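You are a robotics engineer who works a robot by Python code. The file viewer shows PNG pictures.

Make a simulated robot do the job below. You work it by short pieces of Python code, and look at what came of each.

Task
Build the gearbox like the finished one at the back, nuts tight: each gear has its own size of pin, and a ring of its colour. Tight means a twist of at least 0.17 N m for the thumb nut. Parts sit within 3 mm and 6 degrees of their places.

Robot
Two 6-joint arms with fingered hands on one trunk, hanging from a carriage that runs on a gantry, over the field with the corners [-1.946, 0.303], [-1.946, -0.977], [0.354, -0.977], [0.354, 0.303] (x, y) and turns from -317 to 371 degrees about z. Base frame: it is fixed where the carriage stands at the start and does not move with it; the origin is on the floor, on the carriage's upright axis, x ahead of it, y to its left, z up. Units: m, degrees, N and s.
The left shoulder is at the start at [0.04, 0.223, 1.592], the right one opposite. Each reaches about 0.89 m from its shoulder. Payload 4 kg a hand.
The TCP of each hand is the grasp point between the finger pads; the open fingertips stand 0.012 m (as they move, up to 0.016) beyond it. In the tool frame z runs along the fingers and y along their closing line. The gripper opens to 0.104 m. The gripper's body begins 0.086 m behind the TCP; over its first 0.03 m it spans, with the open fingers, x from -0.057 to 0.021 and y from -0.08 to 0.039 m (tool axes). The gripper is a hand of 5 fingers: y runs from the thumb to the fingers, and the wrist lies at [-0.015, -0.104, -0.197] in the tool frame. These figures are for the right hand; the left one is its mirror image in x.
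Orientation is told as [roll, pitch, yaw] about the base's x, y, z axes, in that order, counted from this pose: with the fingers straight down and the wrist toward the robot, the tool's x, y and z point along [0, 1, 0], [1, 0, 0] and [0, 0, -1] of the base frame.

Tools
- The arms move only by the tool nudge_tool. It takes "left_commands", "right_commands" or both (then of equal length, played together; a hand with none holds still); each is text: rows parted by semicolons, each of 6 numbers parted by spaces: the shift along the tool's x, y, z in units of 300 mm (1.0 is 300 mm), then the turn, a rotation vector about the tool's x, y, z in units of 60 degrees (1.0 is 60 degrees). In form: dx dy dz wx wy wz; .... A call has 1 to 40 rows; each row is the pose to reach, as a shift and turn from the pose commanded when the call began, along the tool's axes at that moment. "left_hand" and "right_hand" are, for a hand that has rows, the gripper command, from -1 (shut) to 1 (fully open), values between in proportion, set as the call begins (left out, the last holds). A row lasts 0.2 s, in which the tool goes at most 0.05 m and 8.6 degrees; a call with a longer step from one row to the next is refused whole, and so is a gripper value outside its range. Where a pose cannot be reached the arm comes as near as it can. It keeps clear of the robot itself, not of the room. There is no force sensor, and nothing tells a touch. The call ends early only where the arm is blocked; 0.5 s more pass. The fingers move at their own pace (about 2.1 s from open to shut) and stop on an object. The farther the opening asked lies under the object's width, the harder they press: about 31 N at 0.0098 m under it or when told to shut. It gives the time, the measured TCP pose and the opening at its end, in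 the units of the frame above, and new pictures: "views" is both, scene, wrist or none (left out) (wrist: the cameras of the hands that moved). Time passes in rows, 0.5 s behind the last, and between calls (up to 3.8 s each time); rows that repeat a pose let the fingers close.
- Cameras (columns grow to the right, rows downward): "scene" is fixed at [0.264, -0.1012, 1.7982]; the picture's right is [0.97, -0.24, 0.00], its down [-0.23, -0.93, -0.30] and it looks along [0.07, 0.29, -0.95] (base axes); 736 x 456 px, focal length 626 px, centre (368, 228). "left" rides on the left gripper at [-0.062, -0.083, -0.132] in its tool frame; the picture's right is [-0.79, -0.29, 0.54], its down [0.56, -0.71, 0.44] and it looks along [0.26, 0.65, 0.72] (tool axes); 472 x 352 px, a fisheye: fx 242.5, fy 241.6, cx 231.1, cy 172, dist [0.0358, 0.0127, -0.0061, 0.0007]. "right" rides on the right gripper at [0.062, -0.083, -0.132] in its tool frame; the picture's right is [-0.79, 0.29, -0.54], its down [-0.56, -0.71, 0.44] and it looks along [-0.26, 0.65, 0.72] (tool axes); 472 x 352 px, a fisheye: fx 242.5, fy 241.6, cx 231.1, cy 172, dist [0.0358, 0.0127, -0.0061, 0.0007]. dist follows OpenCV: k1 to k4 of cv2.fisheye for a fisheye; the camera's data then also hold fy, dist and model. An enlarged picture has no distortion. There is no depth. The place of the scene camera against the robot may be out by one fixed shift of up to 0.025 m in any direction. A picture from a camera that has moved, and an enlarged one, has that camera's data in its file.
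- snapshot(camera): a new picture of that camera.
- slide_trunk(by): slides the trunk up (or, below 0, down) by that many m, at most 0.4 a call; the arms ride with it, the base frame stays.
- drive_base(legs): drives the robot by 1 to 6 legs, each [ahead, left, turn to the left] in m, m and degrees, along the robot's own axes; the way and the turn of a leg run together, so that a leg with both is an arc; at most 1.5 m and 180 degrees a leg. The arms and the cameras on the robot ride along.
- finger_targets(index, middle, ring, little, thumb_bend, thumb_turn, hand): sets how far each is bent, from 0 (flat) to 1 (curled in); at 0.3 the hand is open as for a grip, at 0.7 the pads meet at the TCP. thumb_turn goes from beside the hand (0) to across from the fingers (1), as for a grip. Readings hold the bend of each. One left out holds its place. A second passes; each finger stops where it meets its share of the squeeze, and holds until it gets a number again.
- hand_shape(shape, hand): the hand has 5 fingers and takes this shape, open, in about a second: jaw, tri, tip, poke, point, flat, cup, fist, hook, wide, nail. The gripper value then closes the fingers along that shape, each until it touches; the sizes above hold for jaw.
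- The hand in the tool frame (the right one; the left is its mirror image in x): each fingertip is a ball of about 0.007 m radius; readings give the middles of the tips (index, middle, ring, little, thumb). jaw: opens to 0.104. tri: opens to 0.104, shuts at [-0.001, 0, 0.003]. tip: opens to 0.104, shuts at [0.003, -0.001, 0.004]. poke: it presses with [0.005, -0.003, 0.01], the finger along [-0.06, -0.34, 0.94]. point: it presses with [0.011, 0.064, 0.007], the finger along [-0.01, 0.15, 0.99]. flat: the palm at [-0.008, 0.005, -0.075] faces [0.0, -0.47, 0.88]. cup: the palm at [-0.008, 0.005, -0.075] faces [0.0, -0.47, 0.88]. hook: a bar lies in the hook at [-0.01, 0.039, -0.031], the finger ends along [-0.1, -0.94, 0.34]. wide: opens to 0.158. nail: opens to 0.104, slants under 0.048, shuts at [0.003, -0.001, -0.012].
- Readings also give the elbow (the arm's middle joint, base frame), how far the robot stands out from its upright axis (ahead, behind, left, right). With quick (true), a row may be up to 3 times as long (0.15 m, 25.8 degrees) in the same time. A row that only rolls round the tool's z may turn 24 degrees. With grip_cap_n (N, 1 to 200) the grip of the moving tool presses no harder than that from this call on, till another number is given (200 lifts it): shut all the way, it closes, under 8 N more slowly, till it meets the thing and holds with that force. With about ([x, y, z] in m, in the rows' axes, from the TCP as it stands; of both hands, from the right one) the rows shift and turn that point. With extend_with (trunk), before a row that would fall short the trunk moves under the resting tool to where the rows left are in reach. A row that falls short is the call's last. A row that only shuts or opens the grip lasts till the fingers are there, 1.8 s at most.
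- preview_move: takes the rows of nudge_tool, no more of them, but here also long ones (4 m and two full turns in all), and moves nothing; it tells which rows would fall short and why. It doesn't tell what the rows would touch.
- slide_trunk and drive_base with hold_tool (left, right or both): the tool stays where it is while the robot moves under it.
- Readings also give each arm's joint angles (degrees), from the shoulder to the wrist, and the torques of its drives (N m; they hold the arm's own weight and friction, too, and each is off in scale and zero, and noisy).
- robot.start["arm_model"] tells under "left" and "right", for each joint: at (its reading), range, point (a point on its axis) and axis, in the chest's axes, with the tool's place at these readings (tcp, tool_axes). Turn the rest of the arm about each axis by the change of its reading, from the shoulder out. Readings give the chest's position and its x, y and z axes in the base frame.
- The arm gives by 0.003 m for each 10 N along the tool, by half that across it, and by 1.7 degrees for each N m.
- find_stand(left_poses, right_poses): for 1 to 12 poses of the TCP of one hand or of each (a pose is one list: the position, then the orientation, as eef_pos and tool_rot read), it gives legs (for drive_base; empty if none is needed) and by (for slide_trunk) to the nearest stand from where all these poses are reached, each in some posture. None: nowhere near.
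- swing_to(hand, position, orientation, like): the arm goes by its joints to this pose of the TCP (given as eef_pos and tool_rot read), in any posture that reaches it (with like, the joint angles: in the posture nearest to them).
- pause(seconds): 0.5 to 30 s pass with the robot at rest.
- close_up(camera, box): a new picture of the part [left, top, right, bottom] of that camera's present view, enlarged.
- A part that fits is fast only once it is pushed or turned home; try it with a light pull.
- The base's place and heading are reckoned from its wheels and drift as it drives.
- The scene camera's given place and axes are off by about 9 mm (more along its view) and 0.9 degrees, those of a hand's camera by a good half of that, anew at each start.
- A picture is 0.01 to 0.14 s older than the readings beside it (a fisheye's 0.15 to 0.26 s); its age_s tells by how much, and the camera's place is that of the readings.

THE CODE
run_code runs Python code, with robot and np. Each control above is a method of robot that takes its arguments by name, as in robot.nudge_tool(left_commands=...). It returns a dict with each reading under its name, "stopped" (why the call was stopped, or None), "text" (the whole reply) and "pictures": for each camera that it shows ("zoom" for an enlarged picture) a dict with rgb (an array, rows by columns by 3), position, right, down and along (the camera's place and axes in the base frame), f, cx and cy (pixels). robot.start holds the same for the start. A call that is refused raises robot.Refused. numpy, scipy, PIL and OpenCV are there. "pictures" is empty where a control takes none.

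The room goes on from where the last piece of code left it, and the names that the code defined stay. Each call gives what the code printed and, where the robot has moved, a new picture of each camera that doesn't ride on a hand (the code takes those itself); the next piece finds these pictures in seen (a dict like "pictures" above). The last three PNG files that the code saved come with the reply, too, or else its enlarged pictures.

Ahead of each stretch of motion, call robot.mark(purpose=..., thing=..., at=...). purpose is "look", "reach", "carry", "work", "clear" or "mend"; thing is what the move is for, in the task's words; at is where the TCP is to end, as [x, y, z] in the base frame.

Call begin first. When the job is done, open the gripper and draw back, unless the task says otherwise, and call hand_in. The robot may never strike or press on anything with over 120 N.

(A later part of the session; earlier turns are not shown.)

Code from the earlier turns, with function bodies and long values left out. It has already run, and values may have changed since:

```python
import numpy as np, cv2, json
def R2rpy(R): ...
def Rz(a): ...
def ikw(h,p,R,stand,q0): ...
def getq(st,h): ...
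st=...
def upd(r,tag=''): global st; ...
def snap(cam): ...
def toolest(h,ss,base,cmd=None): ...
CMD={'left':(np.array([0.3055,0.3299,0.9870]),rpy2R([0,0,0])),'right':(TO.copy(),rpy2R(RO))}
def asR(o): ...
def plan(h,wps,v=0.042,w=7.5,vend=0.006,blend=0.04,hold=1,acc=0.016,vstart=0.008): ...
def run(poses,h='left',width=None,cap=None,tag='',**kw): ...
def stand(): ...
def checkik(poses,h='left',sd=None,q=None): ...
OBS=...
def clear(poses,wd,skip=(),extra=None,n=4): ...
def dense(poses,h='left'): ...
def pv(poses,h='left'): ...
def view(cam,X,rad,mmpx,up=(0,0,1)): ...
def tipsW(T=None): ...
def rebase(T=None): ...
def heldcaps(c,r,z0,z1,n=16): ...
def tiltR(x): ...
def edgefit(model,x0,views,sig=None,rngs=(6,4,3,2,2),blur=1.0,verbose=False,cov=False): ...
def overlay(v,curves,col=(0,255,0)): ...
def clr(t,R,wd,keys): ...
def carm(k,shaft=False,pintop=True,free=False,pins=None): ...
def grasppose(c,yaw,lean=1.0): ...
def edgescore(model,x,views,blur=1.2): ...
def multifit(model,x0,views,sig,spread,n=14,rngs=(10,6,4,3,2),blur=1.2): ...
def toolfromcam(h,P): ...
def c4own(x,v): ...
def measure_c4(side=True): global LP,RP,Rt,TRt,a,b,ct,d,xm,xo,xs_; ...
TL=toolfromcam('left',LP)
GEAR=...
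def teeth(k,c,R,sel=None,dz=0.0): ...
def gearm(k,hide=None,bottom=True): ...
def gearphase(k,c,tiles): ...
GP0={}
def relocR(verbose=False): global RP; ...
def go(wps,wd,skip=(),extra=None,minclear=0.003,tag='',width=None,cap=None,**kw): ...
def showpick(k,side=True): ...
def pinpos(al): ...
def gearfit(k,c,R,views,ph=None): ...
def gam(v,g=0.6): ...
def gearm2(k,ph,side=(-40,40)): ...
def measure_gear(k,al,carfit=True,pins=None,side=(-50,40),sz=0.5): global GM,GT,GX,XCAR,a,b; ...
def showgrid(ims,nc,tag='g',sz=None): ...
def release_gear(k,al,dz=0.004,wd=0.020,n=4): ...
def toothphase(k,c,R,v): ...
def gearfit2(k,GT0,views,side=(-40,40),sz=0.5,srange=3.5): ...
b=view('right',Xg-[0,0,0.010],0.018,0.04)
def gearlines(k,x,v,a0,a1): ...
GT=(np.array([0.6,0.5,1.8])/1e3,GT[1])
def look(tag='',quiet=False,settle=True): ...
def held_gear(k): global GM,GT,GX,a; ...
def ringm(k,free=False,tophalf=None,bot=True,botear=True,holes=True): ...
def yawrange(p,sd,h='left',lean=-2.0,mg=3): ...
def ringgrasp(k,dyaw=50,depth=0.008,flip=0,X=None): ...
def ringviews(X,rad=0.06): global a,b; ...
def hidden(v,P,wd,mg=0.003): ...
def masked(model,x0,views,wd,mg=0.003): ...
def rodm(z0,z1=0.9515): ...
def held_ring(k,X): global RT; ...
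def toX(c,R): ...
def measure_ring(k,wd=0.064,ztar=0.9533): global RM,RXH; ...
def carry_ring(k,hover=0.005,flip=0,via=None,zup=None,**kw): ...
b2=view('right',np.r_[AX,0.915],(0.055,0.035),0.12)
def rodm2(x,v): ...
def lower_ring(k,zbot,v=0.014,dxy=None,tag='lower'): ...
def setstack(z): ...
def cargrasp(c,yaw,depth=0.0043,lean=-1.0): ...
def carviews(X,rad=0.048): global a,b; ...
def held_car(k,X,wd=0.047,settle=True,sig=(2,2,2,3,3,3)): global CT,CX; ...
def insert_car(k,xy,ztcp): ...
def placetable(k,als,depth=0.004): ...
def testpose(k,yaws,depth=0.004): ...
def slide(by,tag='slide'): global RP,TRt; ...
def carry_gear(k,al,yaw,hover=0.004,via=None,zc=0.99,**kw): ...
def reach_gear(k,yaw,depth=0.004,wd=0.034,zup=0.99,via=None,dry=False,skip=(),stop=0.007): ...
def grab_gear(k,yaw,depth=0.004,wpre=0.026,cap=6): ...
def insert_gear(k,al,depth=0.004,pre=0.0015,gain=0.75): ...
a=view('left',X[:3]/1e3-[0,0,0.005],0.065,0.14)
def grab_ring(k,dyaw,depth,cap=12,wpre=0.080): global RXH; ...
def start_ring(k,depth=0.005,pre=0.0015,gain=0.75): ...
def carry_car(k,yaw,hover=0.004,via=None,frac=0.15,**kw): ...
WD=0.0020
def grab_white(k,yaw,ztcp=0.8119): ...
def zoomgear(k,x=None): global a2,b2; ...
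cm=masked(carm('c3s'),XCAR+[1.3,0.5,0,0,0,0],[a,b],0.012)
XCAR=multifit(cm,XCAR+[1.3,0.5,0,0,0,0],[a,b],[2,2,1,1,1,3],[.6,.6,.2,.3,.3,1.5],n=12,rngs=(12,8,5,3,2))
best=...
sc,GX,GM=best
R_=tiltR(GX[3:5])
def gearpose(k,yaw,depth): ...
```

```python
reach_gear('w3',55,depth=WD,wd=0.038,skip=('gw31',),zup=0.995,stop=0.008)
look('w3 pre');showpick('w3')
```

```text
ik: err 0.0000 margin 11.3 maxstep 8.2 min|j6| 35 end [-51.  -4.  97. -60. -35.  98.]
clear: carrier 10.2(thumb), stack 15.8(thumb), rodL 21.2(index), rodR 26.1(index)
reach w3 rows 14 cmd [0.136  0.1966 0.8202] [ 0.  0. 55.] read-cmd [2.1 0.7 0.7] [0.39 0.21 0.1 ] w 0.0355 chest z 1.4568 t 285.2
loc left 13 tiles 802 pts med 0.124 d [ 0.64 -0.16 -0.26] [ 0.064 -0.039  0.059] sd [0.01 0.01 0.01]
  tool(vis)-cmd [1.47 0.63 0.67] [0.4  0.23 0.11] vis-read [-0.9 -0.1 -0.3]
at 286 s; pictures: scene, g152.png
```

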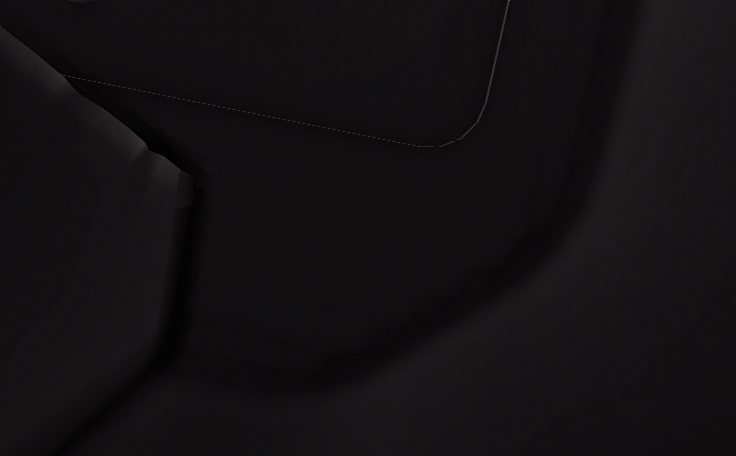

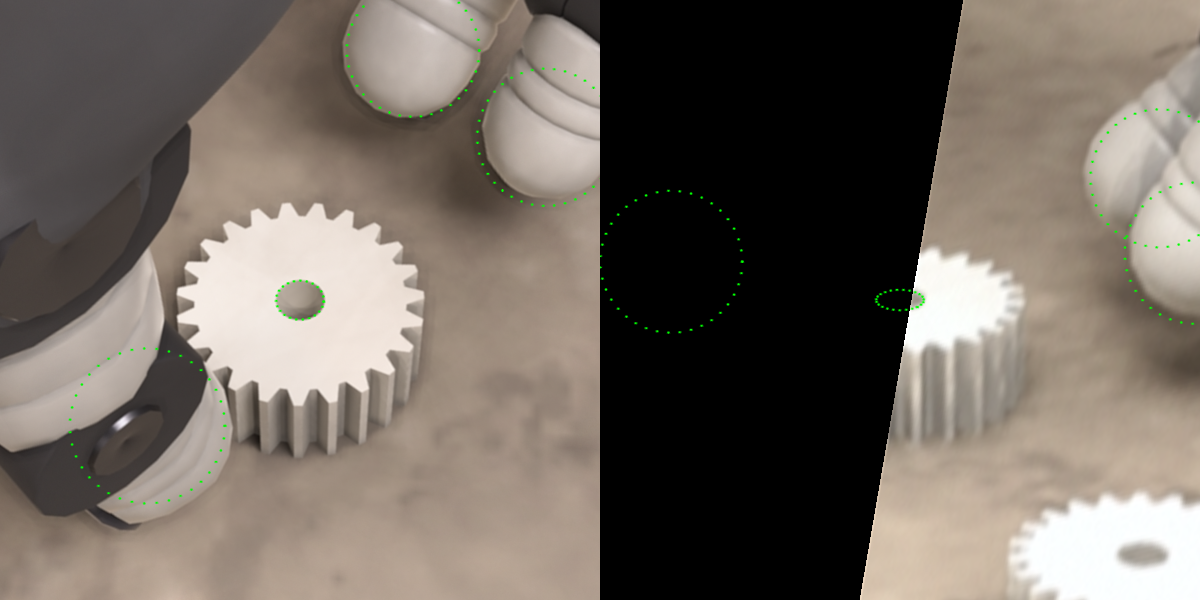

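```python
def grab_white(k,yaw,ztcp=0.8113):
    g,Rg=gearpose(k,yaw,WD);g[2]=ztcp;rebase();t=CMD['left'][0];e=(t-g)*[1,1,0];e=e/max(1,np.linalg.norm(e)/0.002);g=g+e*0.25
    run([(np.r_[g[:2],t[2]*0.4+g[2]*0.6],Rg),(g,Rg)],width=0.027,tag='down')
    look(k+' at');dz=max(ztcp-TL[0][2],-0.0015);print('TCP z',TL[0][2],(tipsW()[[0,1,4]]*1e3-GP0[k][:3]).round(1))
    t,R=CMD['left'];run([(t+[0,0,dz if dz<-0.0005 else 0],R)]*4,width=0.0,cap=5.5,tag='close');OBS.pop(k,None)
    held_gear(k);print('TCP z',TL[0][2],'tips',(tipsW()[[0,1,4]]*1e3-GX[:3]).round(1))
grab_white('w3',55)
```

```text
down rows 2 cmd [0.1363 0.1967 0.8113] [ 0.  0. 55.] read-cmd [ 1.1 -0.4  0.9] [-0.2  -0.11  0.1 ] w 0.0265 chest z 1.4568 t 286.6
loc left 13 tiles 594 pts med 0.132 d [-0.11 -1.22 -0.17] [-0.019 -0.087  0.012] sd [0.01 0.01 0.01]
  tool(vis)-cmd [ 0.07 -1.5  -0.08] [-0.19 -0.17  0.11] vis-read [-0.8 -0.9 -1. ]
TCP z 0.8112187934659523 [[ 19.6  12.7  -3.4]
 [  4.6  21.4  -4. ]
 [-10.9 -19.   -2.4]]
close rows 4 cmd [0.1363 0.1967 0.8113] [ 0.  0. 55.] read-cmd [ 0.8 -0.6  1. ] [-0.2  -0.11  0.1 ] w 0.014 chest z 1.4568 t 288.4
loc left 13 tiles 771 pts med 0.126 d [-0.16 -1.25  0.02] [-0.018 -0.097  0.039] sd [0.01 0.01 0.01]
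  tool(vis)-cmd [ 0.06 -1.51  0.26] [-0.17 -0.21  0.12] vis-read [-0.7 -0.9 -0.7]
multifit score 8.00 [134.37 195.51]
multifit score 6.50 [134.4  195.47 810.49  -0.08  -0.47   8.35]
gear top in tool [ 1.8 -0.9  1.1] tilt [-0.1 -0.5]
TCP z 0.8115560576658363 tips [[ 16.    6.1  -2.5]
 [  1.8  17.2  -2.5]
 [ -7.5 -12.9  -2.8]]
at 288 s; pictures: scene, g153.png
```

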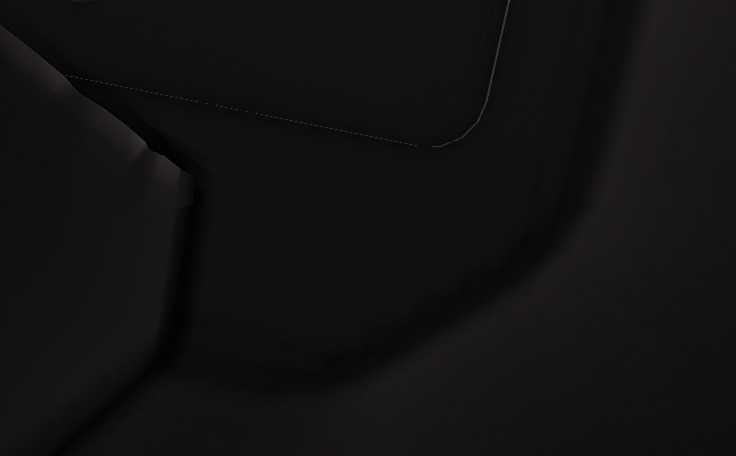

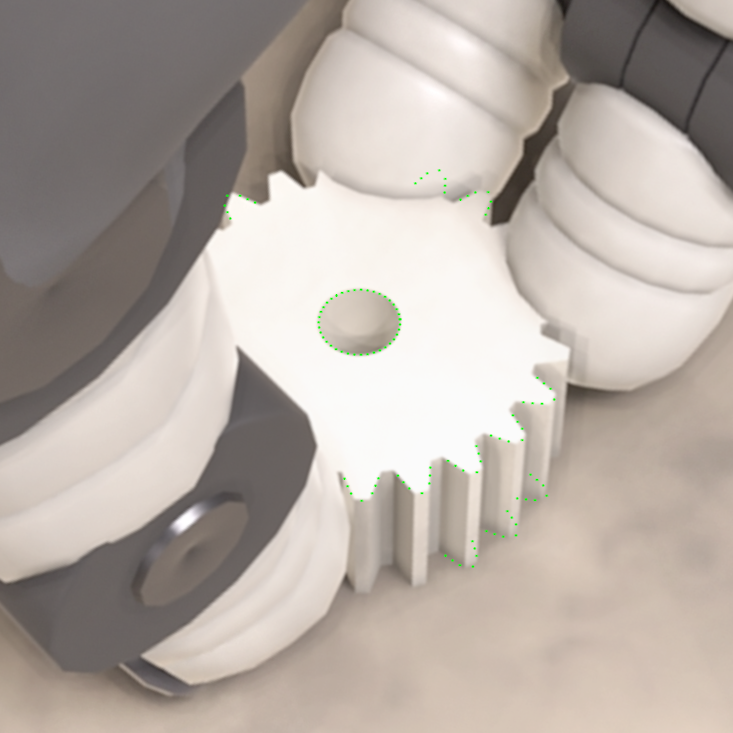

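```python
carry_gear('w3',152,85,hover=0.004,zc=0.992)
measure_gear('w3',152,side=(25,80),pins=[1,2])
```

```text
ik: err 0.0000 margin 12.9 maxstep 8.0 min|j6| 36 end [  0.   0.  94. -36. -90.  82.]
clear: gw31 7.3(held), carrier 13.8(held), rodL 14.9(held), earL 22.1(held)
!!! off [-0.2329 -0.0551 -0.0043] [ -0.1177  -0.1025 -20.9999]
time: 290.1
left_eef_pos: [0.208, 0.2148, 0.9432]
left_tool_rot: [-0.4, 0.1, 64.0]
left_gripper_width: 0.0139
left_shape: tri
left_bend: [0.65, 0.65, 1.0, 1.0, 0.64, 1.0]
left_fingertips: [[-0.0078, 0.0132, 0.0036], [0.0101, 0.0142, 0.0035], [0.0268, -0.0053, -0.065], [0.0431, -0.0074, -0.0711], [0.0006, -0.0158, 0.0039]]
left_joint angles: [-47.0, -9.4, 0.0, 124.2, -42.0, -59.9, 71.0]
left_joint torques: [-4.12, -0.66, -0.03, 7.3, -1.42, 0.32, 0.01]
left_elbow: [-0.147, 0.047, 1.2051]
left hand out of reach, approached as far as the arm can: row 6 (row 6: the arm would meet the robot's body; short by 0.027 m and 3.0 degrees)
right_eef_pos: [0.5996, -0.1071, 0.9709]
right_tool_rot: [10.1, -18.0, 76.6]
right_gripper_width: 0.0239
right_shape: tri
right_bend: [0.61, 0.61, 0.95, 0.96, 0.6, 1.0]
right_fingertips: [[0.0069, 0.0191, 0.0033], [-0.0096, 0.0197, 0.0045], [-0.0262, -0.0077, -0.0549], [-0.0417, -0.0088, -0.0628], [-0.0002, -0.0203, 0.0024]]
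right_joint angles: [32.6, -9.8, 0.0, 59.7, 46.8, -83.3, -70.6]
right_joint torques: [18.9, -2.83, 0.68, 7.87, 0.42, 0.1, 0.09]
right_elbow: [0.2961, -0.2748, 1.187]
left joints allow a turn about the tool's z of: [200.0, 0.0]
trunk travel left (down, up): [-0.631, 0.169]
robot x, y, heading: [0.0467, -0.1159, 1.4]
stands out: [0.628, 0.256, 0.383, 0.287]
chest position: [0.0442, -0.1164, 1.4568]
chest axes: [[0.9997, 0.0236, 0.0], [-0.0236, 0.9997, 0.0], [0.0, 0.0, 1.0]]
Traceback (most recent call last):
  File "code180", line 1, in <module>
    carry_gear('w3',152,85,hover=0.004,zc=0.992)
    ~~~~~~~~~~^^^^^^^^^^^^^^^^^^^^^^^^^^^^^^^^^^
  File "code147", line 6, in carry_gear
    go(w,0.012,extra=heldcaps(GT[0],g['Ra']/1e3,0,g['h']/1e3),skip=('stack','block'),tag='carry '+k,v=0.036,blend=[0.05 if d>0.2 else 0.035]*(len(w)-2)+[0.02],hold=0,**kw)
    ~~^^^^^^^^^^^^^^^^^^^^^^^^^^^^^^^^^^^^^^^^^^^^^^^^^^^^^^^^^^^^^^^^^^^^^^^^^^^^^^^^^^^^^^^^^^^^^^^^^^^^^^^^^^^^^^^^^^^^^^^^^^^^^^^^^^^^^^^^^^^^^^^^^^^^^^^^^^^^^^^^^^^^^
  File "code89", line 16, in go
    return run(ps,width=width,cap=cap,tag=tag)
RuntimeError: move fell short
at 290 s; pictures: scene
```

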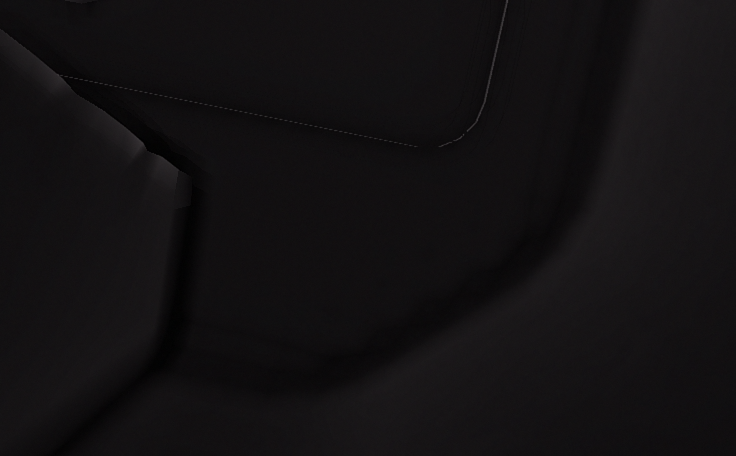

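```python
upd(robot.pause(seconds=0.5),'pause')
CMD['left']=toolest('left',st,snap('left'));look('w3 mid');rebase()
c=TL[0]+TL[1]@GT[0];a=view('left',c-[0,0,0.005],0.022,0.06)
x,m=gearfit2('w',GT,[a],side=None);print('gear in tool',(TL[1].T@(x[:3]/1e3-TL[0])*1e3).round(1),x[3:5].round(1));showgrid([gam(overlay(a,m(x,a)),0.75)],1)
def rollmin(ps):
    q=getq(st,'left');o=[]
    for t,R in ps: q,e=ikw('left',t,R,stand(),q);o.append(q[1])
    return np.round(o,1)
R=Rz(85-R2rpy(TL[1])[2])@TL[1];t=pinpos(152)+[0,0,0.014]-R@GT[0]
w=[([0.27,0.262,0.975],Rz(3)@TL[1]),(np.r_[t[:2],0.992],R),(t,R)]
ps=plan('left',w,v=0.036,blend=[0.04,0.02],hold=0);print(rollmin(ps),pv(ps))
```

```text
loc left 12 tiles 1094 pts med 0.120 d [-0.62 -0.75 -1.03] [-0.019 -0.074 -0.022] sd [0.01 0.01 0.01]
  tool(vis)-cmd [-0.41 -0.79 -1.09] [-0.02 -0.07 -0.02] vis-read [-1.1 -0.  -1.9]
multifit score 8.00 [205.31 214.83]
multifit score 6.94 [205.29 214.92 940.05   0.25  -1.77   2.24]
gear in tool [ 1.8 -0.7  1.2] [ 0.2 -1.8]
[-7.5 -3.4  0.9  2.2  1.5  1.   0.6  0.3  0.3  0.2  0.2] every row is in reach
at 291 s; pictures: scene, g154.png
```

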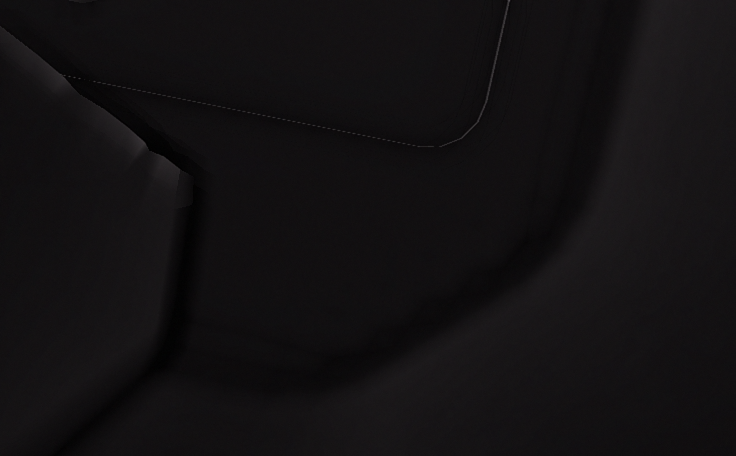

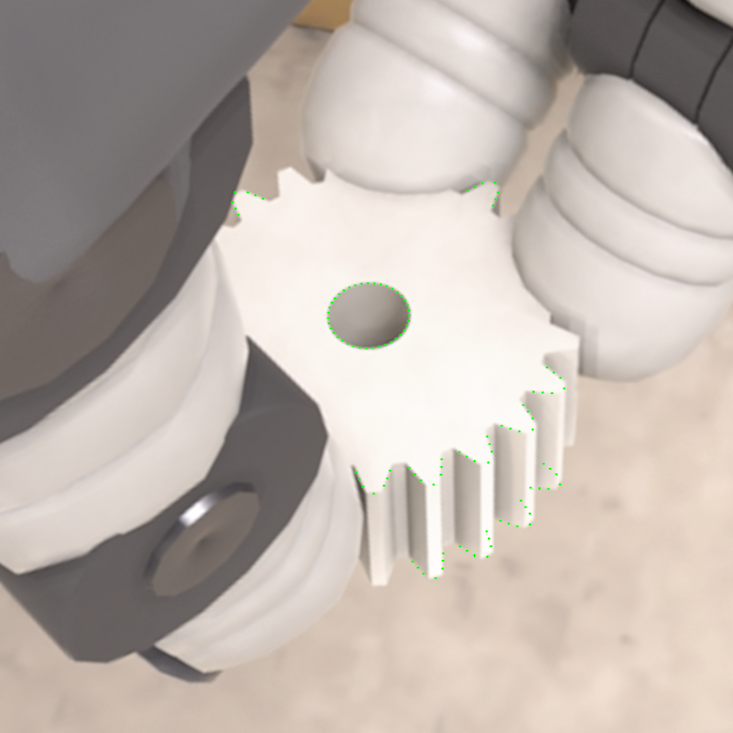

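```python
_go0=go
def go(wps,wd,**kw):
    pk={k_:v_ for k_,v_ in kw.items() if k_ not in('skip','extra','minclear','tag','width','cap')};r=rollmin(plan('left',wps,**pk))
    if r.min()<-8.3: print('NOT RUN: roll',r);raise RuntimeError('path refused')
    return _go0(wps,wd,**kw)
ex=heldcaps(GT[0],0.0125,0,0.010)
go(w[:1]+[(np.r_[t[:2],0.985],R)],0.012,extra=ex,skip=('stack','block'),tag='carry w3',v=0.036,blend=0.04,hold=0)
go([(t,R)],0.012,extra=ex,skip=('stack','block'),tag='carry w3',v=0.02,hold=0)
measure_gear('w3',152,side=(25,80),pins=[1,2])
```

```text
ik: err 0.0000 margin 15.4 maxstep 7.4 min|j6| 63 end [  1.   0. 100. -37. -95.  78.]
clear: rodL 18.3(held), gw31 41.7(held), rodR 47.4(held), carrier 50.1(held)
carry w3 rows 10 cmd [0.4409 0.2699 0.985 ] [-0.4  0.  85. ] read-cmd [ 1.9 -1.   1.5] [-0.13  0.25  0.1 ] w 0.0139 chest z 1.4568 t 293.0
ik: err 0.0000 margin 21.9 maxstep 2.6 min|j6| 90 end [  0.   0.  95. -36. -90.  82.]
clear: gw31 7.3(held), carrier 13.8(held), rodL 14.9(held), earL 22.1(held)
carry w3 rows 3 cmd [0.4409 0.2699 0.9475] [-0.4  0.  85. ] read-cmd [0.  0.6 1. ] [-0.13  0.25  0.2 ] w 0.0139 chest z 1.4568 t 294.1
loc left 12 tiles 731 pts med 0.088 d [-0.54  0.48  0.24] [-0.072 -0.027 -0.001] sd [0.02 0.02 0.02]
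  tool(vis)-cmd [-0.26  0.73  0.8 ] [-0.18  0.14  0.13] vis-read [-0.6  0.3 -0.5]
  side cam moved [-0.1 -0.  -0. ]
multifit score 8.00 [439.04 269.69]
multifit score 6.99 [438.94 269.82 947.     2.27  -1.64   7.68]
  side: dz -0.3 score 2.7 (median 1.0)
fit [454.2  260.99 922.7   -0.55   0.17  32.47] sd [0.01 0.02 0.02 0.04 0.06 0.03] rms 0.65 used [0.5, 0.77]
gear top in tool [ 1.8 -0.8  1.6] tilt [ 2.  -1.4]  BORE BOTTOM - PIN TIP [0.35 1.18 4.57]
at 295 s; pictures: scene, g155.png
```

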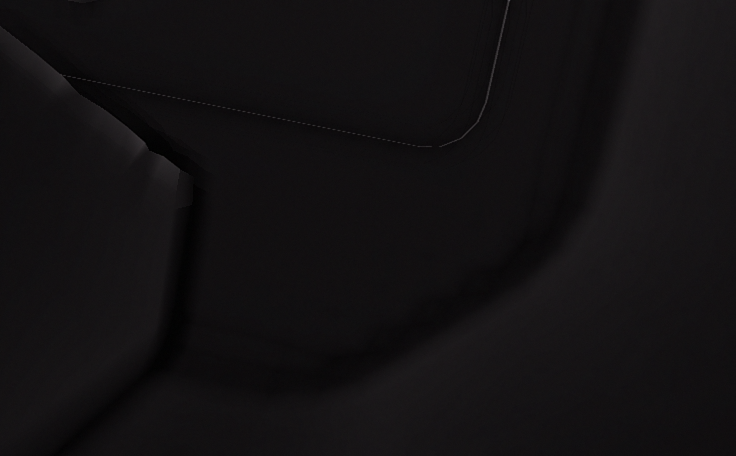

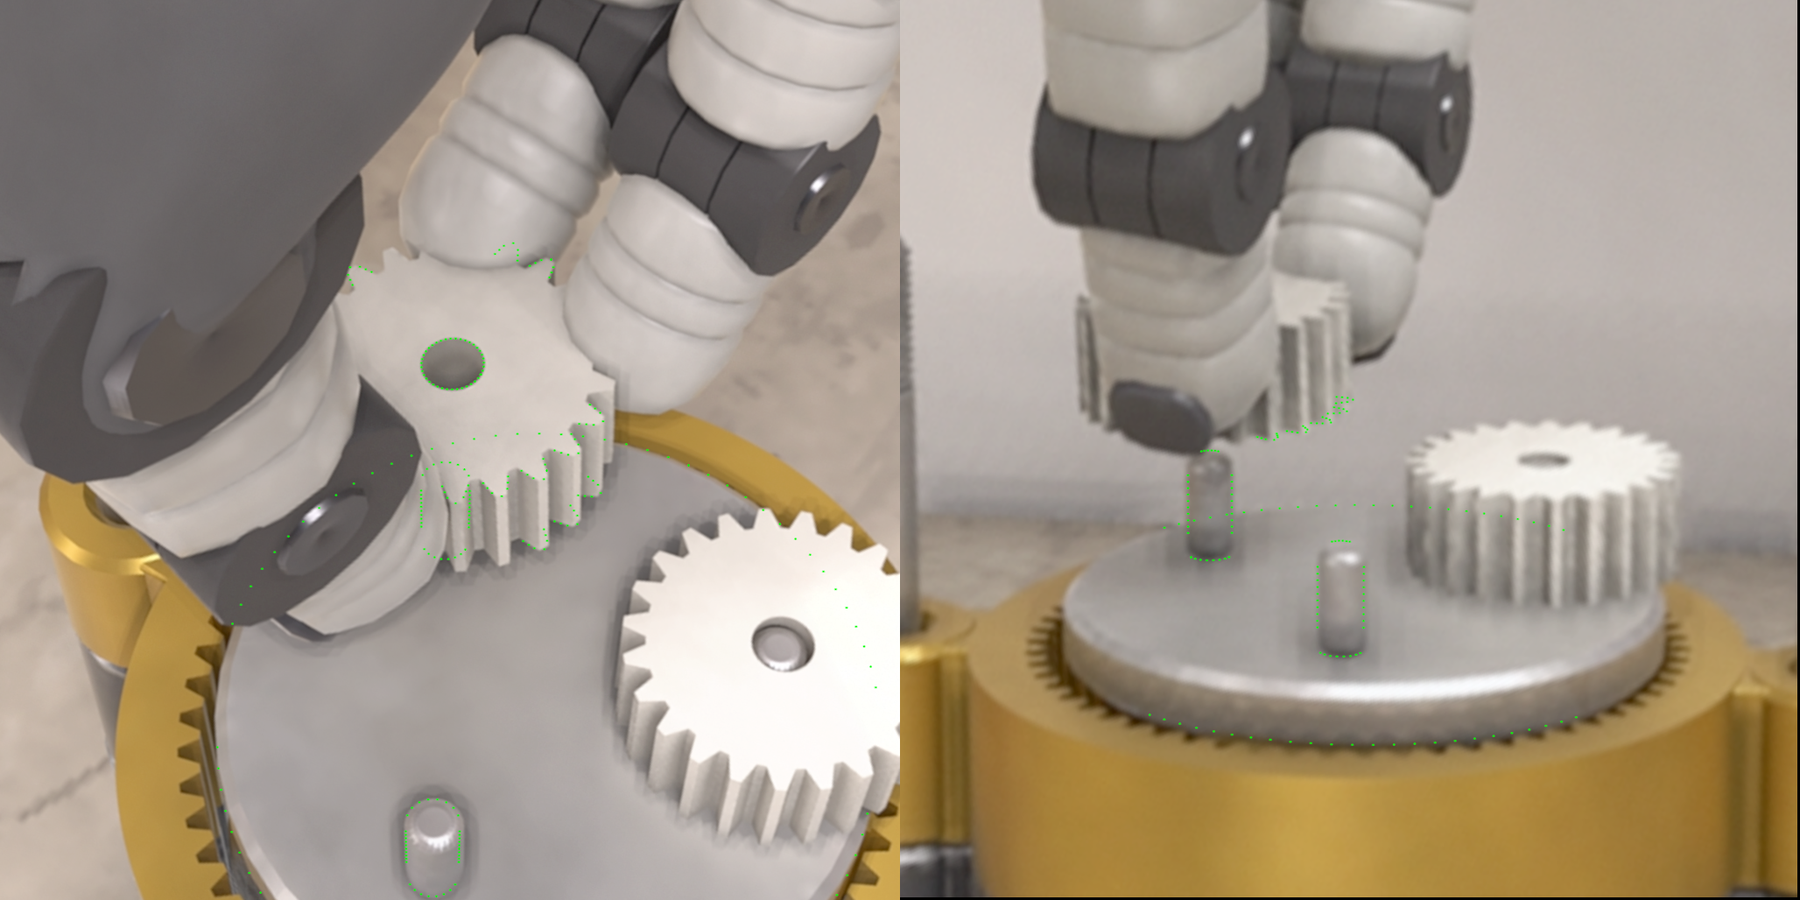

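```python
def step_gear(k,al,zrel,gain=0.75,n=2,bias=(0,0),dead=0.00025):
    g=GEAR[k[0]];c=GX[:3]/1e3;R=tiltR(GX[3:5]);e=c-R[:,2]*g['h']/1e3-pinpos(al)-np.r_[bias,0];t,Rc=CMD['left']
    d=np.r_[-e[:2]*gain*(np.linalg.norm(e[:2])>dead),zrel-e[2]]
    run([(t+np.r_[d[:2],d[2]*(i+1)/n],Rc) for i in range(n)],tag='insert '+k)
step_gear('w3',152,0.0012)
measure_gear('w3',152,side=(25,80),pins=[1,2])
```

```text
insert w3 rows 2 cmd [0.4406 0.269  0.9441] [-0.4  0.  85. ] read-cmd [ 0.5 -0.   1.8] [-0.13  0.25  0.2 ] w 0.0139 chest z 1.4568 t 295.5
loc left 12 tiles 730 pts med 0.084 d [-0.67  0.45 -0.2 ] [-0.054 -0.058  0.019] sd [0.02 0.02 0.02]
  tool(vis)-cmd [-0.38  0.72  0.36] [-0.18  0.13  0.12] vis-read [-0.8  0.8 -1.5]
  side cam moved [ 0.  0. -0.]
multifit score 8.00 [438.45 269.08]
multifit score 6.96 [438.41 269.13 942.86   2.13  -1.39   7.74]
  side: dz 0.0 score 2.6 (median 1.1)
fit [454.27 261.09 922.6   -0.58   0.08  32.63] sd [0.01 0.02 0.02 0.03 0.05 0.04] rms 0.50 used [0.38, 0.74]
gear top in tool [ 1.8 -0.8  1.6] tilt [ 2.2 -1.5]  BORE BOTTOM - PIN TIP [-0.07  0.27  0.86]
at 296 s; pictures: scene, g156.png
```

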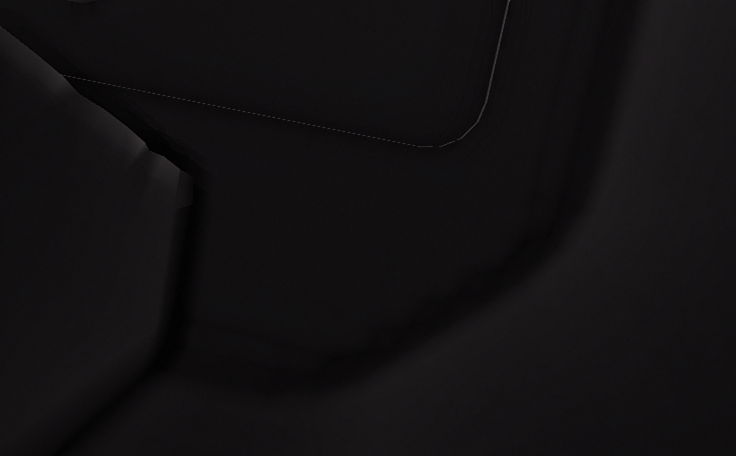

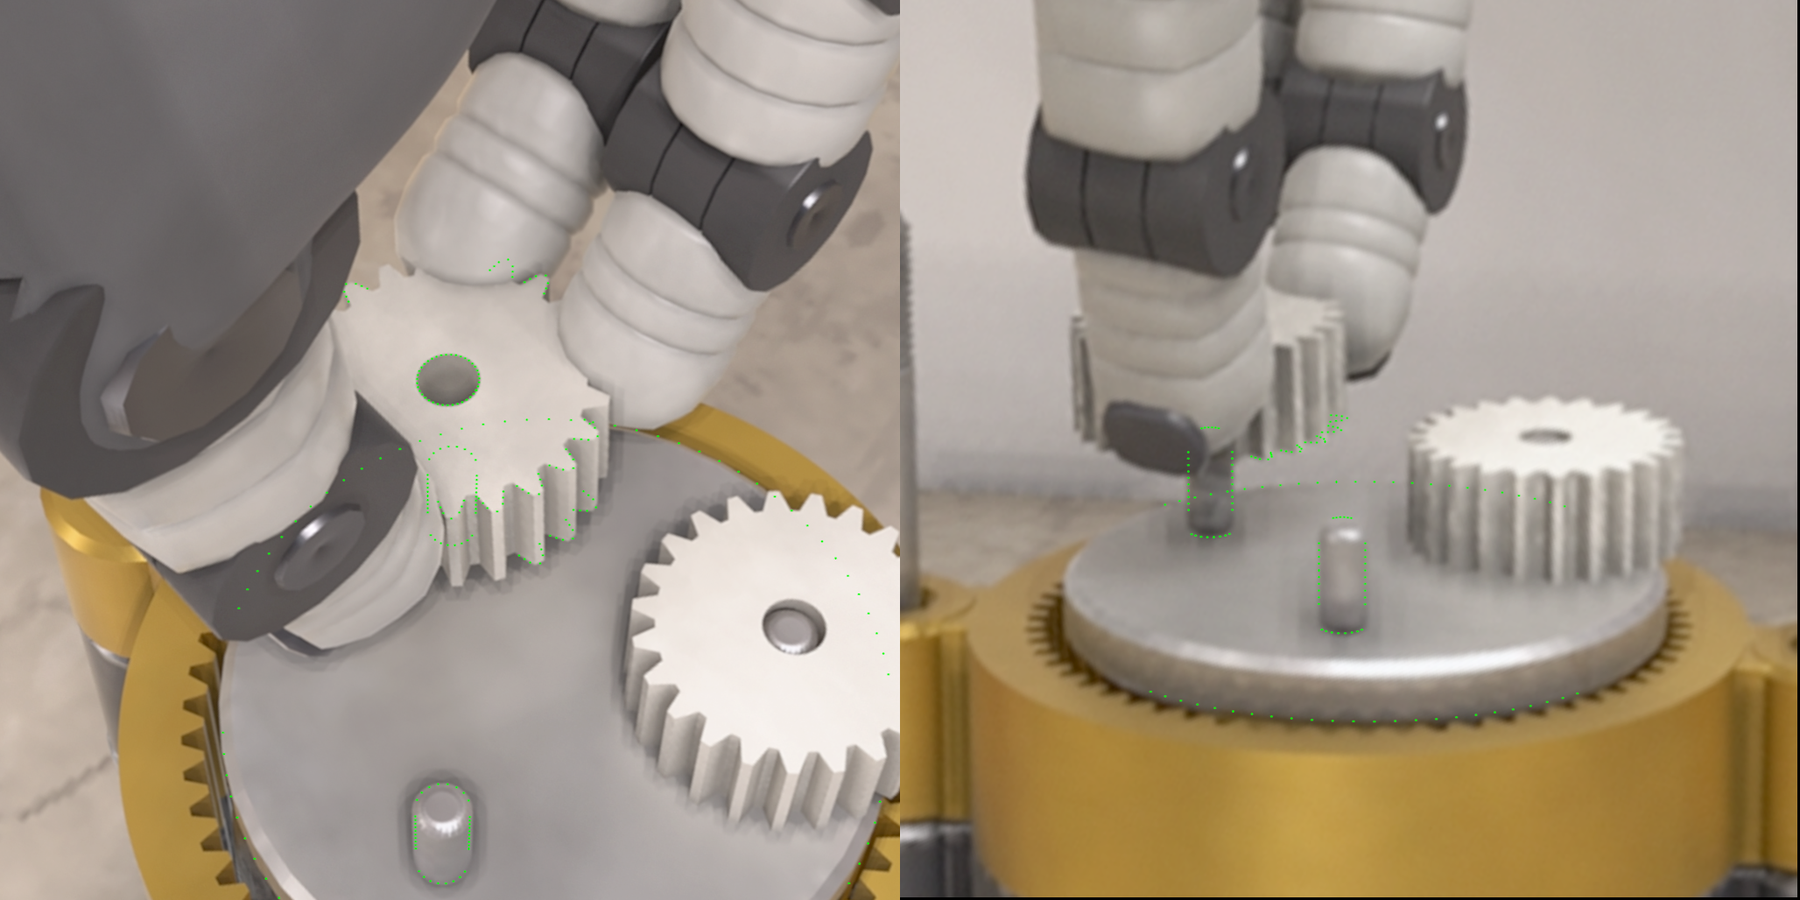

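```python
t,R=CMD['left']
run([(t+[0,-0.0002,-0.0018],R),(t+[-0.0001,-0.0002,-0.0035],R),(t+[-0.0007,-0.0003,-0.0047],R)],tag='insert w3')
measure_gear('w3',152,side=(25,80),pins=[1,2])
```

```text
insert w3 rows 3 cmd [0.4399 0.2687 0.9394] [-0.4  0.  85. ] read-cmd [1.  0.3 1.5] [-0.22  0.36  0.2 ] w 0.0139 chest z 1.4568 t 296.8
loc left 12 tiles 720 pts med 0.081 d [-0.35  0.11 -0.01] [-0.067 -0.048  0.074] sd [0.02 0.02 0.02]
  tool(vis)-cmd [0.27 0.15 0.4 ] [-0.18  0.13  0.13] vis-read [-0.7 -0.1 -1. ]
  side cam moved [0. 0. 0.]
multifit score 8.00 [438.42 268.2 ]
multifit score 6.87 [438.4  268.23 938.19   2.84  -1.69   7.66]
  side: dz 0.0 score 2.1 (median 1.4)
fit [454.32 260.99 922.59  -0.68   0.45  32.55] sd [0.01 0.02 0.02 0.04 0.05 0.06] rms 0.53 used [0.33, 0.65]
gear top in tool [ 1.7 -0.8  1.6] tilt [ 2.9 -1.8]  BORE BOTTOM - PIN TIP [-0.15 -0.44 -3.92]
at 297 s; pictures: scene, g157.png
```

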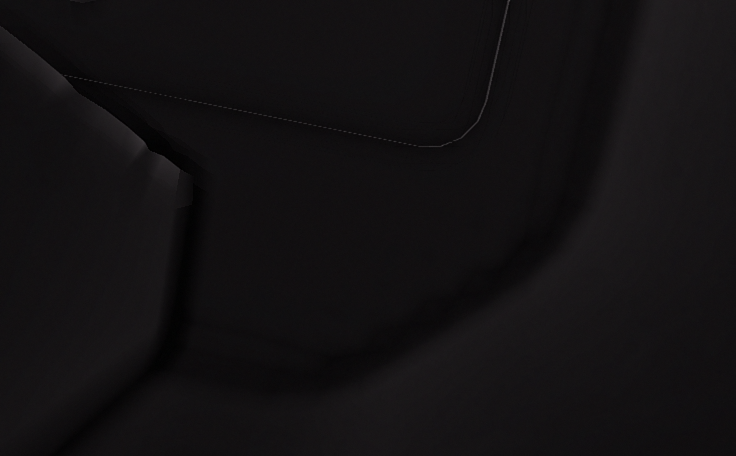

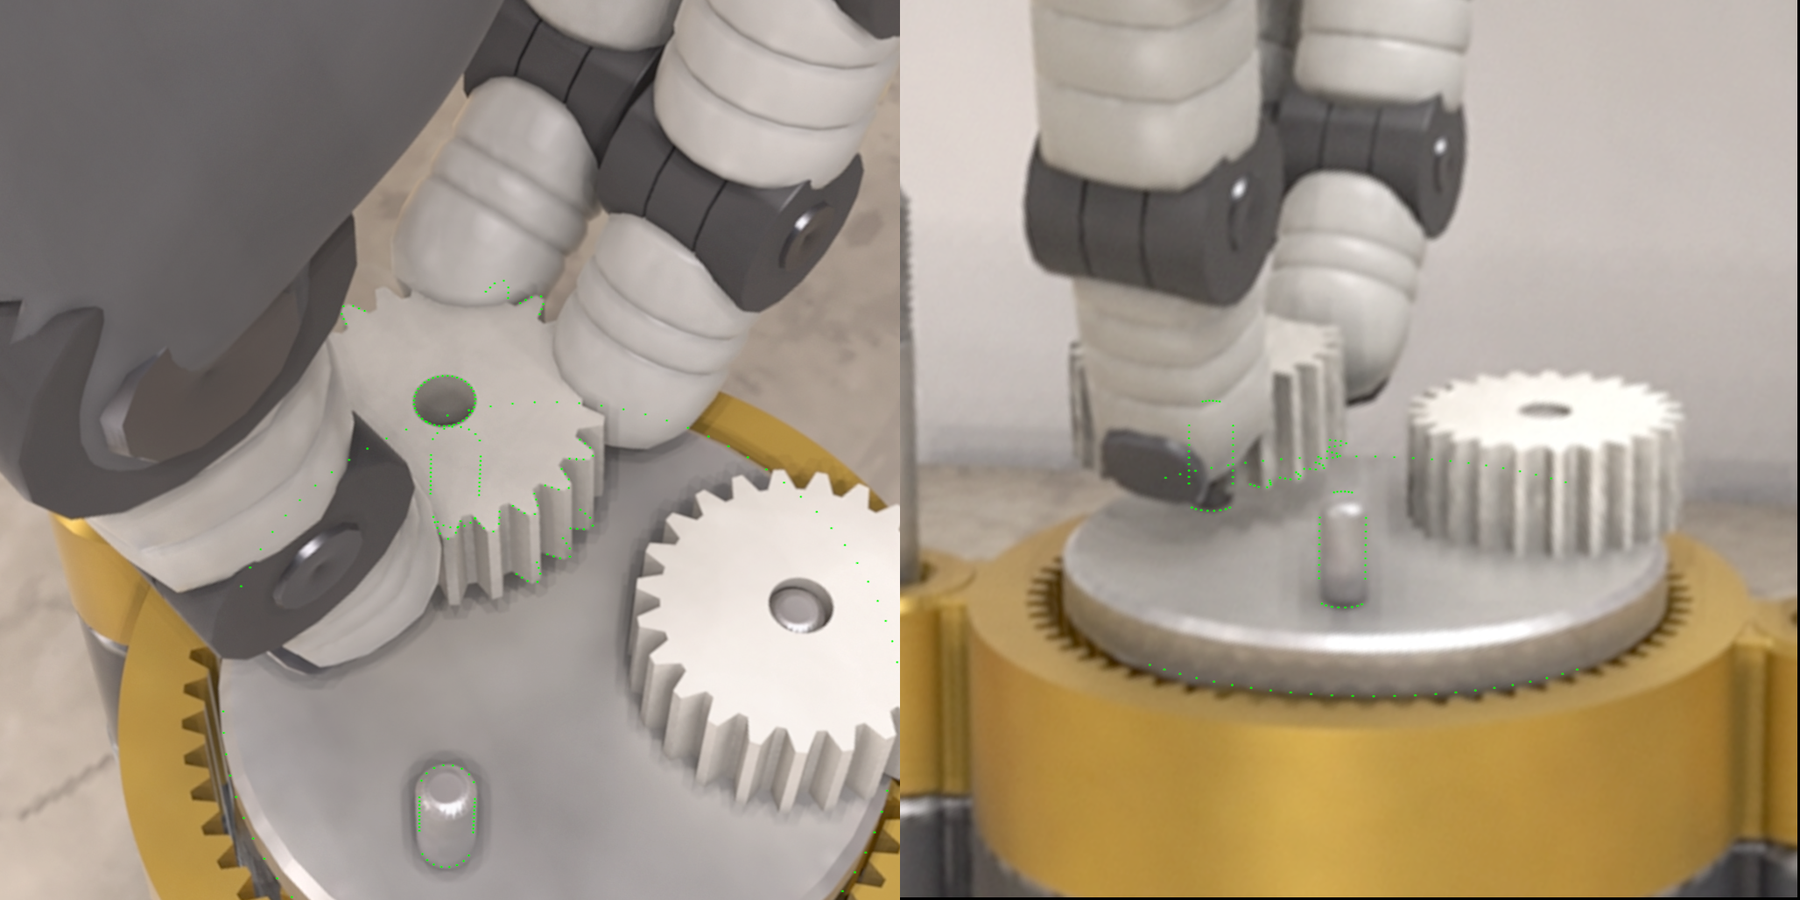

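```python
t,R=CMD['left']
run([(t+[-0.0012,0,-0.0005],R)],tag='centre')
release_gear('w3',152,dz=0.0,wd=0.023)
look('after w3',settle=False);relocR();a=view('left',XCAR[:3]/1e3,0.04,0.09);b=view('right',XCAR[:3]/1e3,0.04,0.09)
cm=masked(carm('c3s',pins=[2]),XCAR,[a,b],0.023);XCAR=multifit(cm,XCAR,[a,b],[2,2,.3,.2,.2,3],[.6,.6,.1,.1,.1,1.5],n=10,rngs=(10,6,3,2))
showgrid([gam(overlay(v,cm(XCAR,v)),0.8) for v in(a,b)],2)
```

```text
centre rows 1 cmd [0.4387 0.2687 0.9389] [-0.4  0.  85. ] read-cmd [2.4 0.1 0.2] [-0.22  0.36 -0.  ] w 0.0139 chest z 1.4568 t 297.7
release rows 4 cmd [0.4387 0.2687 0.9389] [-0.4  0.  85. ] read-cmd [2.3 0.1 0.2] [-0.22  0.36 -0.  ] w 0.0213 chest z 1.4568 t 299.6
loc left 12 tiles 714 pts med 0.080 d [-0.28  0.67 -0.29] [-0.023 -0.085  0.064] sd [0.02 0.02 0.02]
  tool(vis)-cmd [ 0.5   0.38 -0.12] [-0.18  0.13  0.13] vis-read [-1.8  0.3 -0.3]
  side cam moved [-0.  -0.1 -0. ]
multifit score 9.50 [453.76 260.97 922.46  -0.78   0.47  33.82]
at 300 s; pictures: scene, g158.png, g159.png
```

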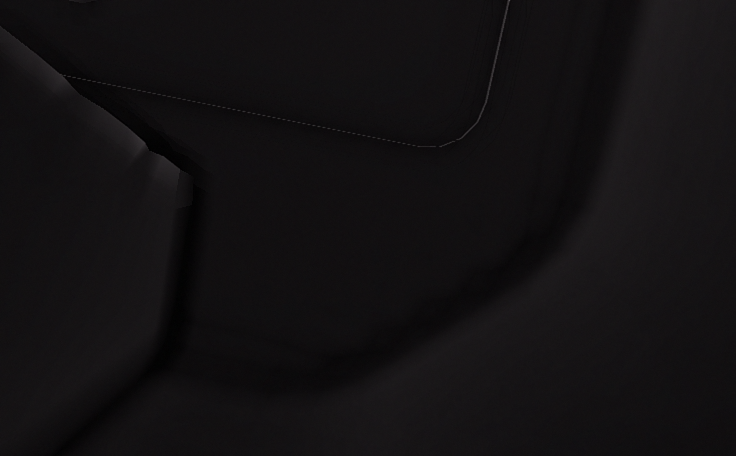

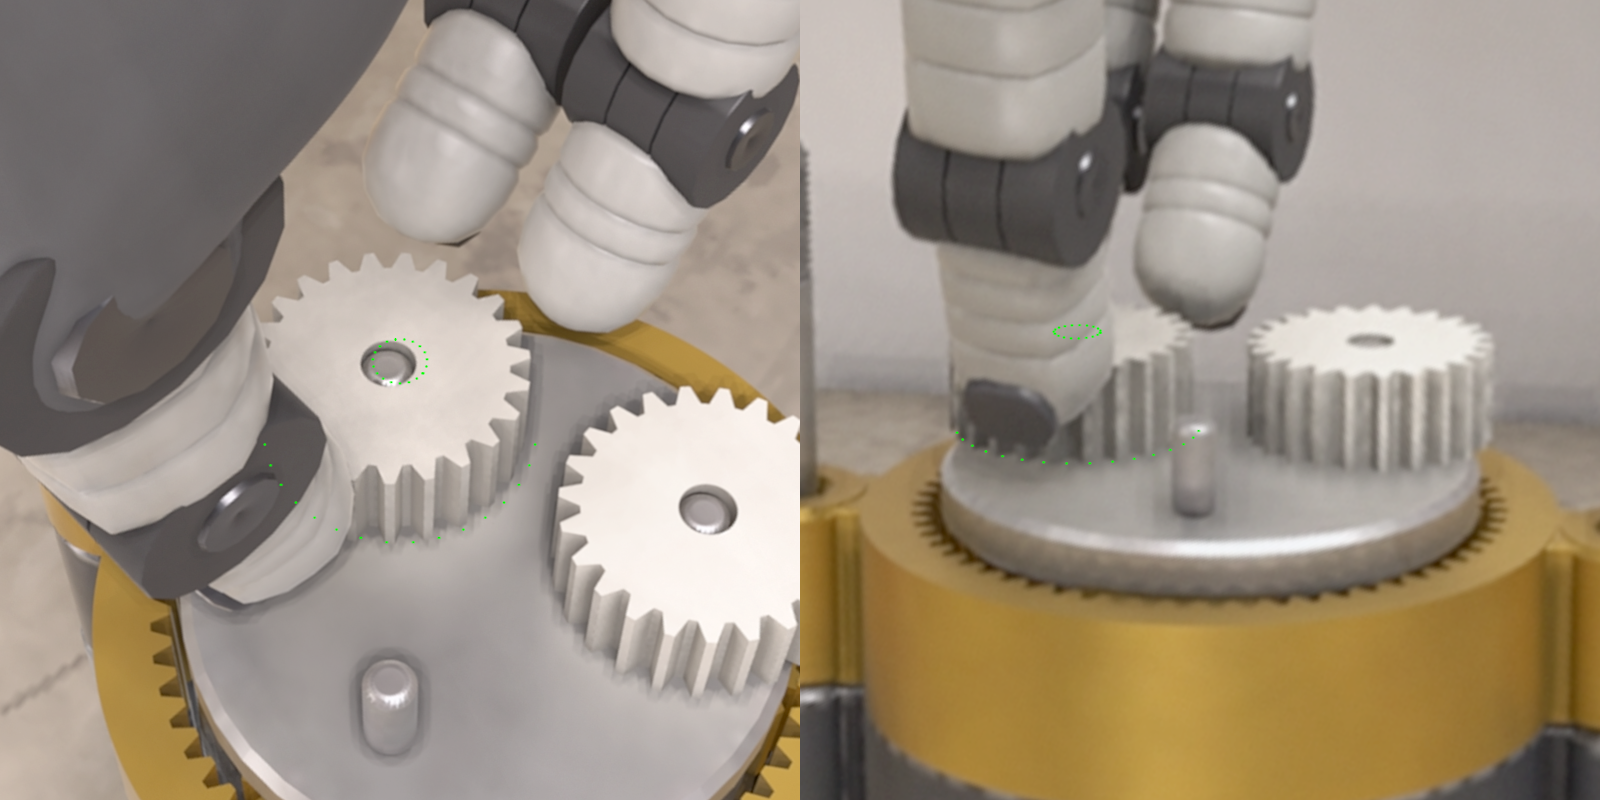

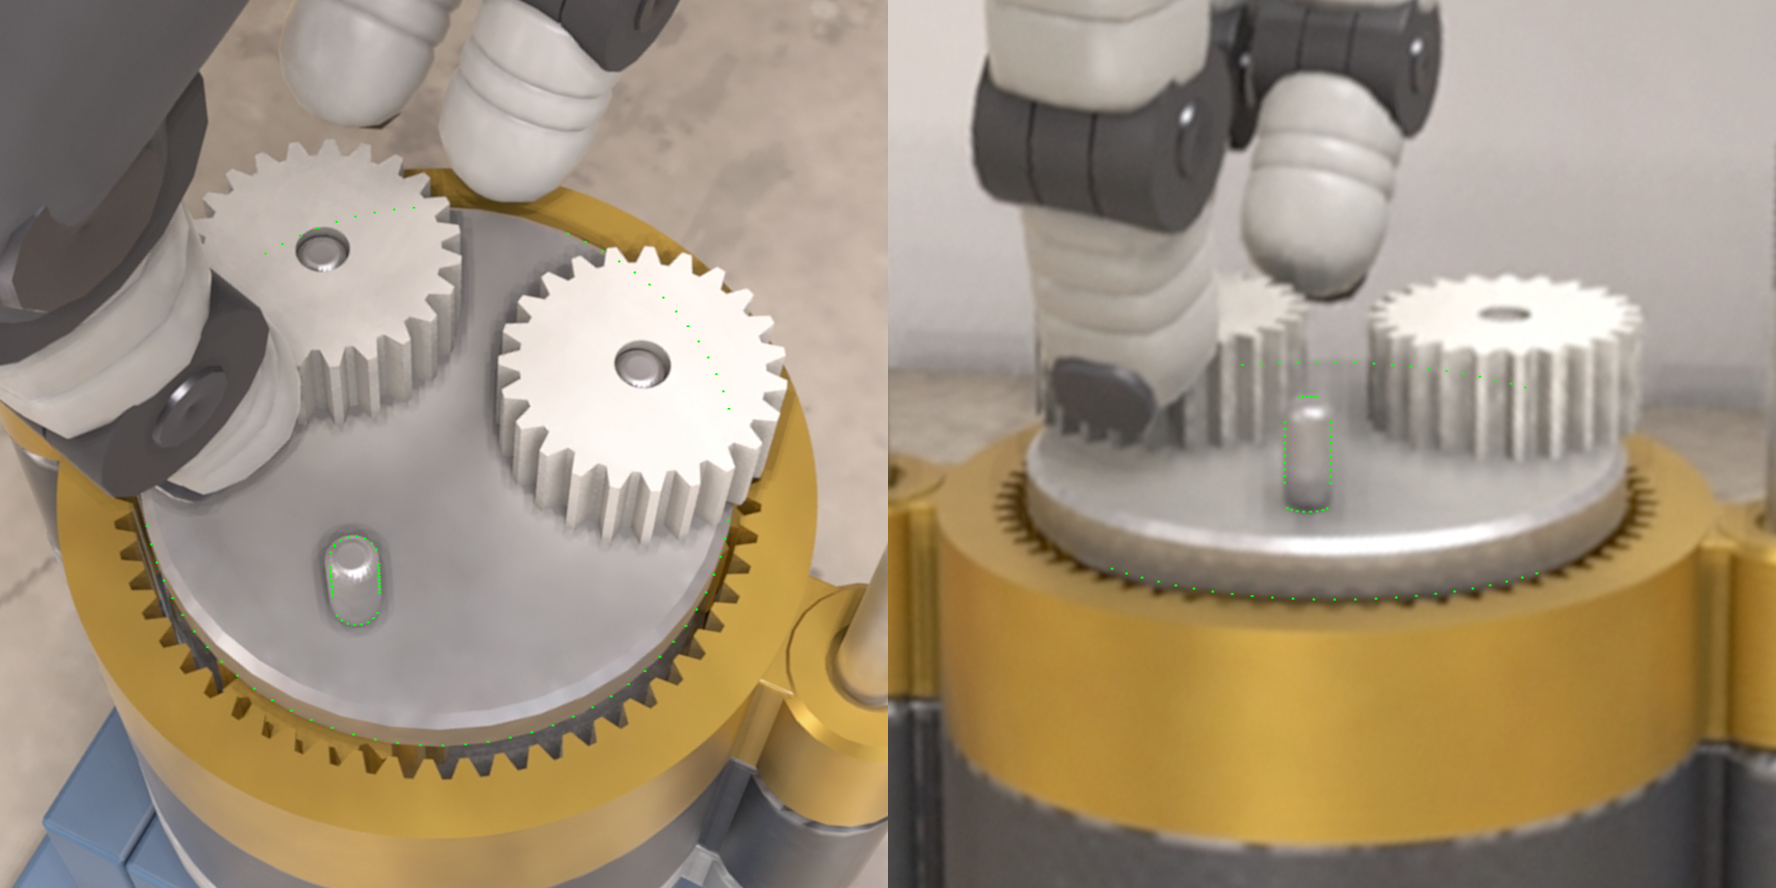

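```python
XCAR[3:5]=[-0.3,0.2]
for al,k_ in((34,'gw31'),(154,'gw152')): p=pinpos(al);OBS[k_]=(p[0],p[1],0.0125,0.9326)
p=pinpos(274)
for yaw in(-30,-25,-20,-15,-10,-5,0,5):
    t,R=grasppose(p+[0,0,0.010-0.003-0.0025],yaw,0);print(yaw,{k:[round(clr(t,R,w,[k])*1e3,1) for w in(0.013,0.022)] for k in('rodL','rodR','gw31','gw152')})
for y in(-15,-30):
    g,Rg=gearpose('w2',y,WD);p0,R0=CMD['left']
    w=[(np.r_[p0[:2],0.995],R0),([0.33,0.25,0.98],asR(40)),(np.r_[g[:2]+[0.005,0.004],g[2]+0.06],Rg),(g+[0,0,0.008],Rg)]
    ps=plan('left',w,blend=[0.02,0.045,0.04],hold=0,w=8.3);checkik(ps);print(rollmin(ps),pv(ps));clear(dense(ps),0.038,skip=('w2','gw152'))
```

```text
-30 {'rodL': [np.float64(13.8), np.float64(11.4)], 'rodR': [np.float64(14.2), np.float64(14.7)], 'gw31': [np.float64(7.7), np.float64(10.6)], 'gw152': [np.float64(0.7), np.float64(-1.3)]}
-25 {'rodL': [np.float64(13.5), np.float64(11.1)], 'rodR': [np.float64(11.6), np.float64(11.8)], 'gw31': [np.float64(6.2), np.float64(8.9)], 'gw152': [np.float64(1.6), np.float64(-0.2)]}
-20 {'rodL': [np.float64(13.5), np.float64(11.1)], 'rodR': [np.float64(8.9), np.float64(9.0)], 'gw31': [np.float64(4.8), np.float64(7.1)], 'gw152': [np.float64(2.5), np.float64(1.1)]}
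-15 {'rodL': [np.float64(13.9), np.float64(11.5)], 'rodR': [np.float64(6.3), np.float64(6.0)], 'gw31': [np.float64(3.3), np.float64(5.3)], 'gw152': [np.float64(3.6), np.float64(2.5)]}
-10 {'rodL': [np.float64(14.6), np.float64(12.3)], 'rodR': [np.float64(4.0), np.float64(3.1)], 'gw31': [np.float64(1.9), np.float64(3.6)], 'gw152': [np.float64(4.7), np.float64(3.9)]}
-5 {'rodL': [np.float64(15.6), np.float64(13.4)], 'rodR': [np.float64(2.0), np.float64(0.5)], 'gw31': [np.float64(0.6), np.float64(1.8)], 'gw152': [np.float64(5.8), np.float64(5.4)]}
0 {'rodL': [np.float64(16.8), np.float64(14.8)], 'rodR': [np.float64(0.3), np.float64(-1.7)], 'gw31': [np.float64(-0.5), np.float64(0.2)], 'gw152': [np.float64(7.0), np.float64(7.0)]}
5 {'rodL': [np.float64(18.3), np.float64(16.4)], 'rodR': [np.float64(-0.6), np.float64(-3.0)], 'gw31': [np.float64(-1.6), np.float64(-1.4)], 'gw152': [np.float64(8.2), np.float64(8.5)]}
ik: err 0.0001 margin 13.7 maxstep 12.9 min|j6| 26 end [-48.   9. 110.  25. -26. -26.]
[ 0.1  0.   0.2  0.8  1.8  3.5  5.4  7.3  9.   9.7 10.3 10.9 11.4 12.2 12.9 10.8  9.9  9.5] every row is in reach
clear: carrier 10.0(thumb), gw31 11.6(index), stack 14.9(index), rodL 22.5(ring)
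ik: err 0.0000 margin 14.1 maxstep 12.6 min|j6| 32 end [-47.  16. 111.  41. -32. -45.]
[ 0.1  0.   0.2  0.8  1.8  3.4  5.3  7.2  9.6 11.5 13.  14.4 15.7 17.  18.3 19.9 20.4 17.8 16.5 15.8] every row is in reach
clear: carrier 9.9(thumb), gw31 11.6(index), stack 14.8(index), rodL 22.4(ring)
at 300 s; pictures: scene
```

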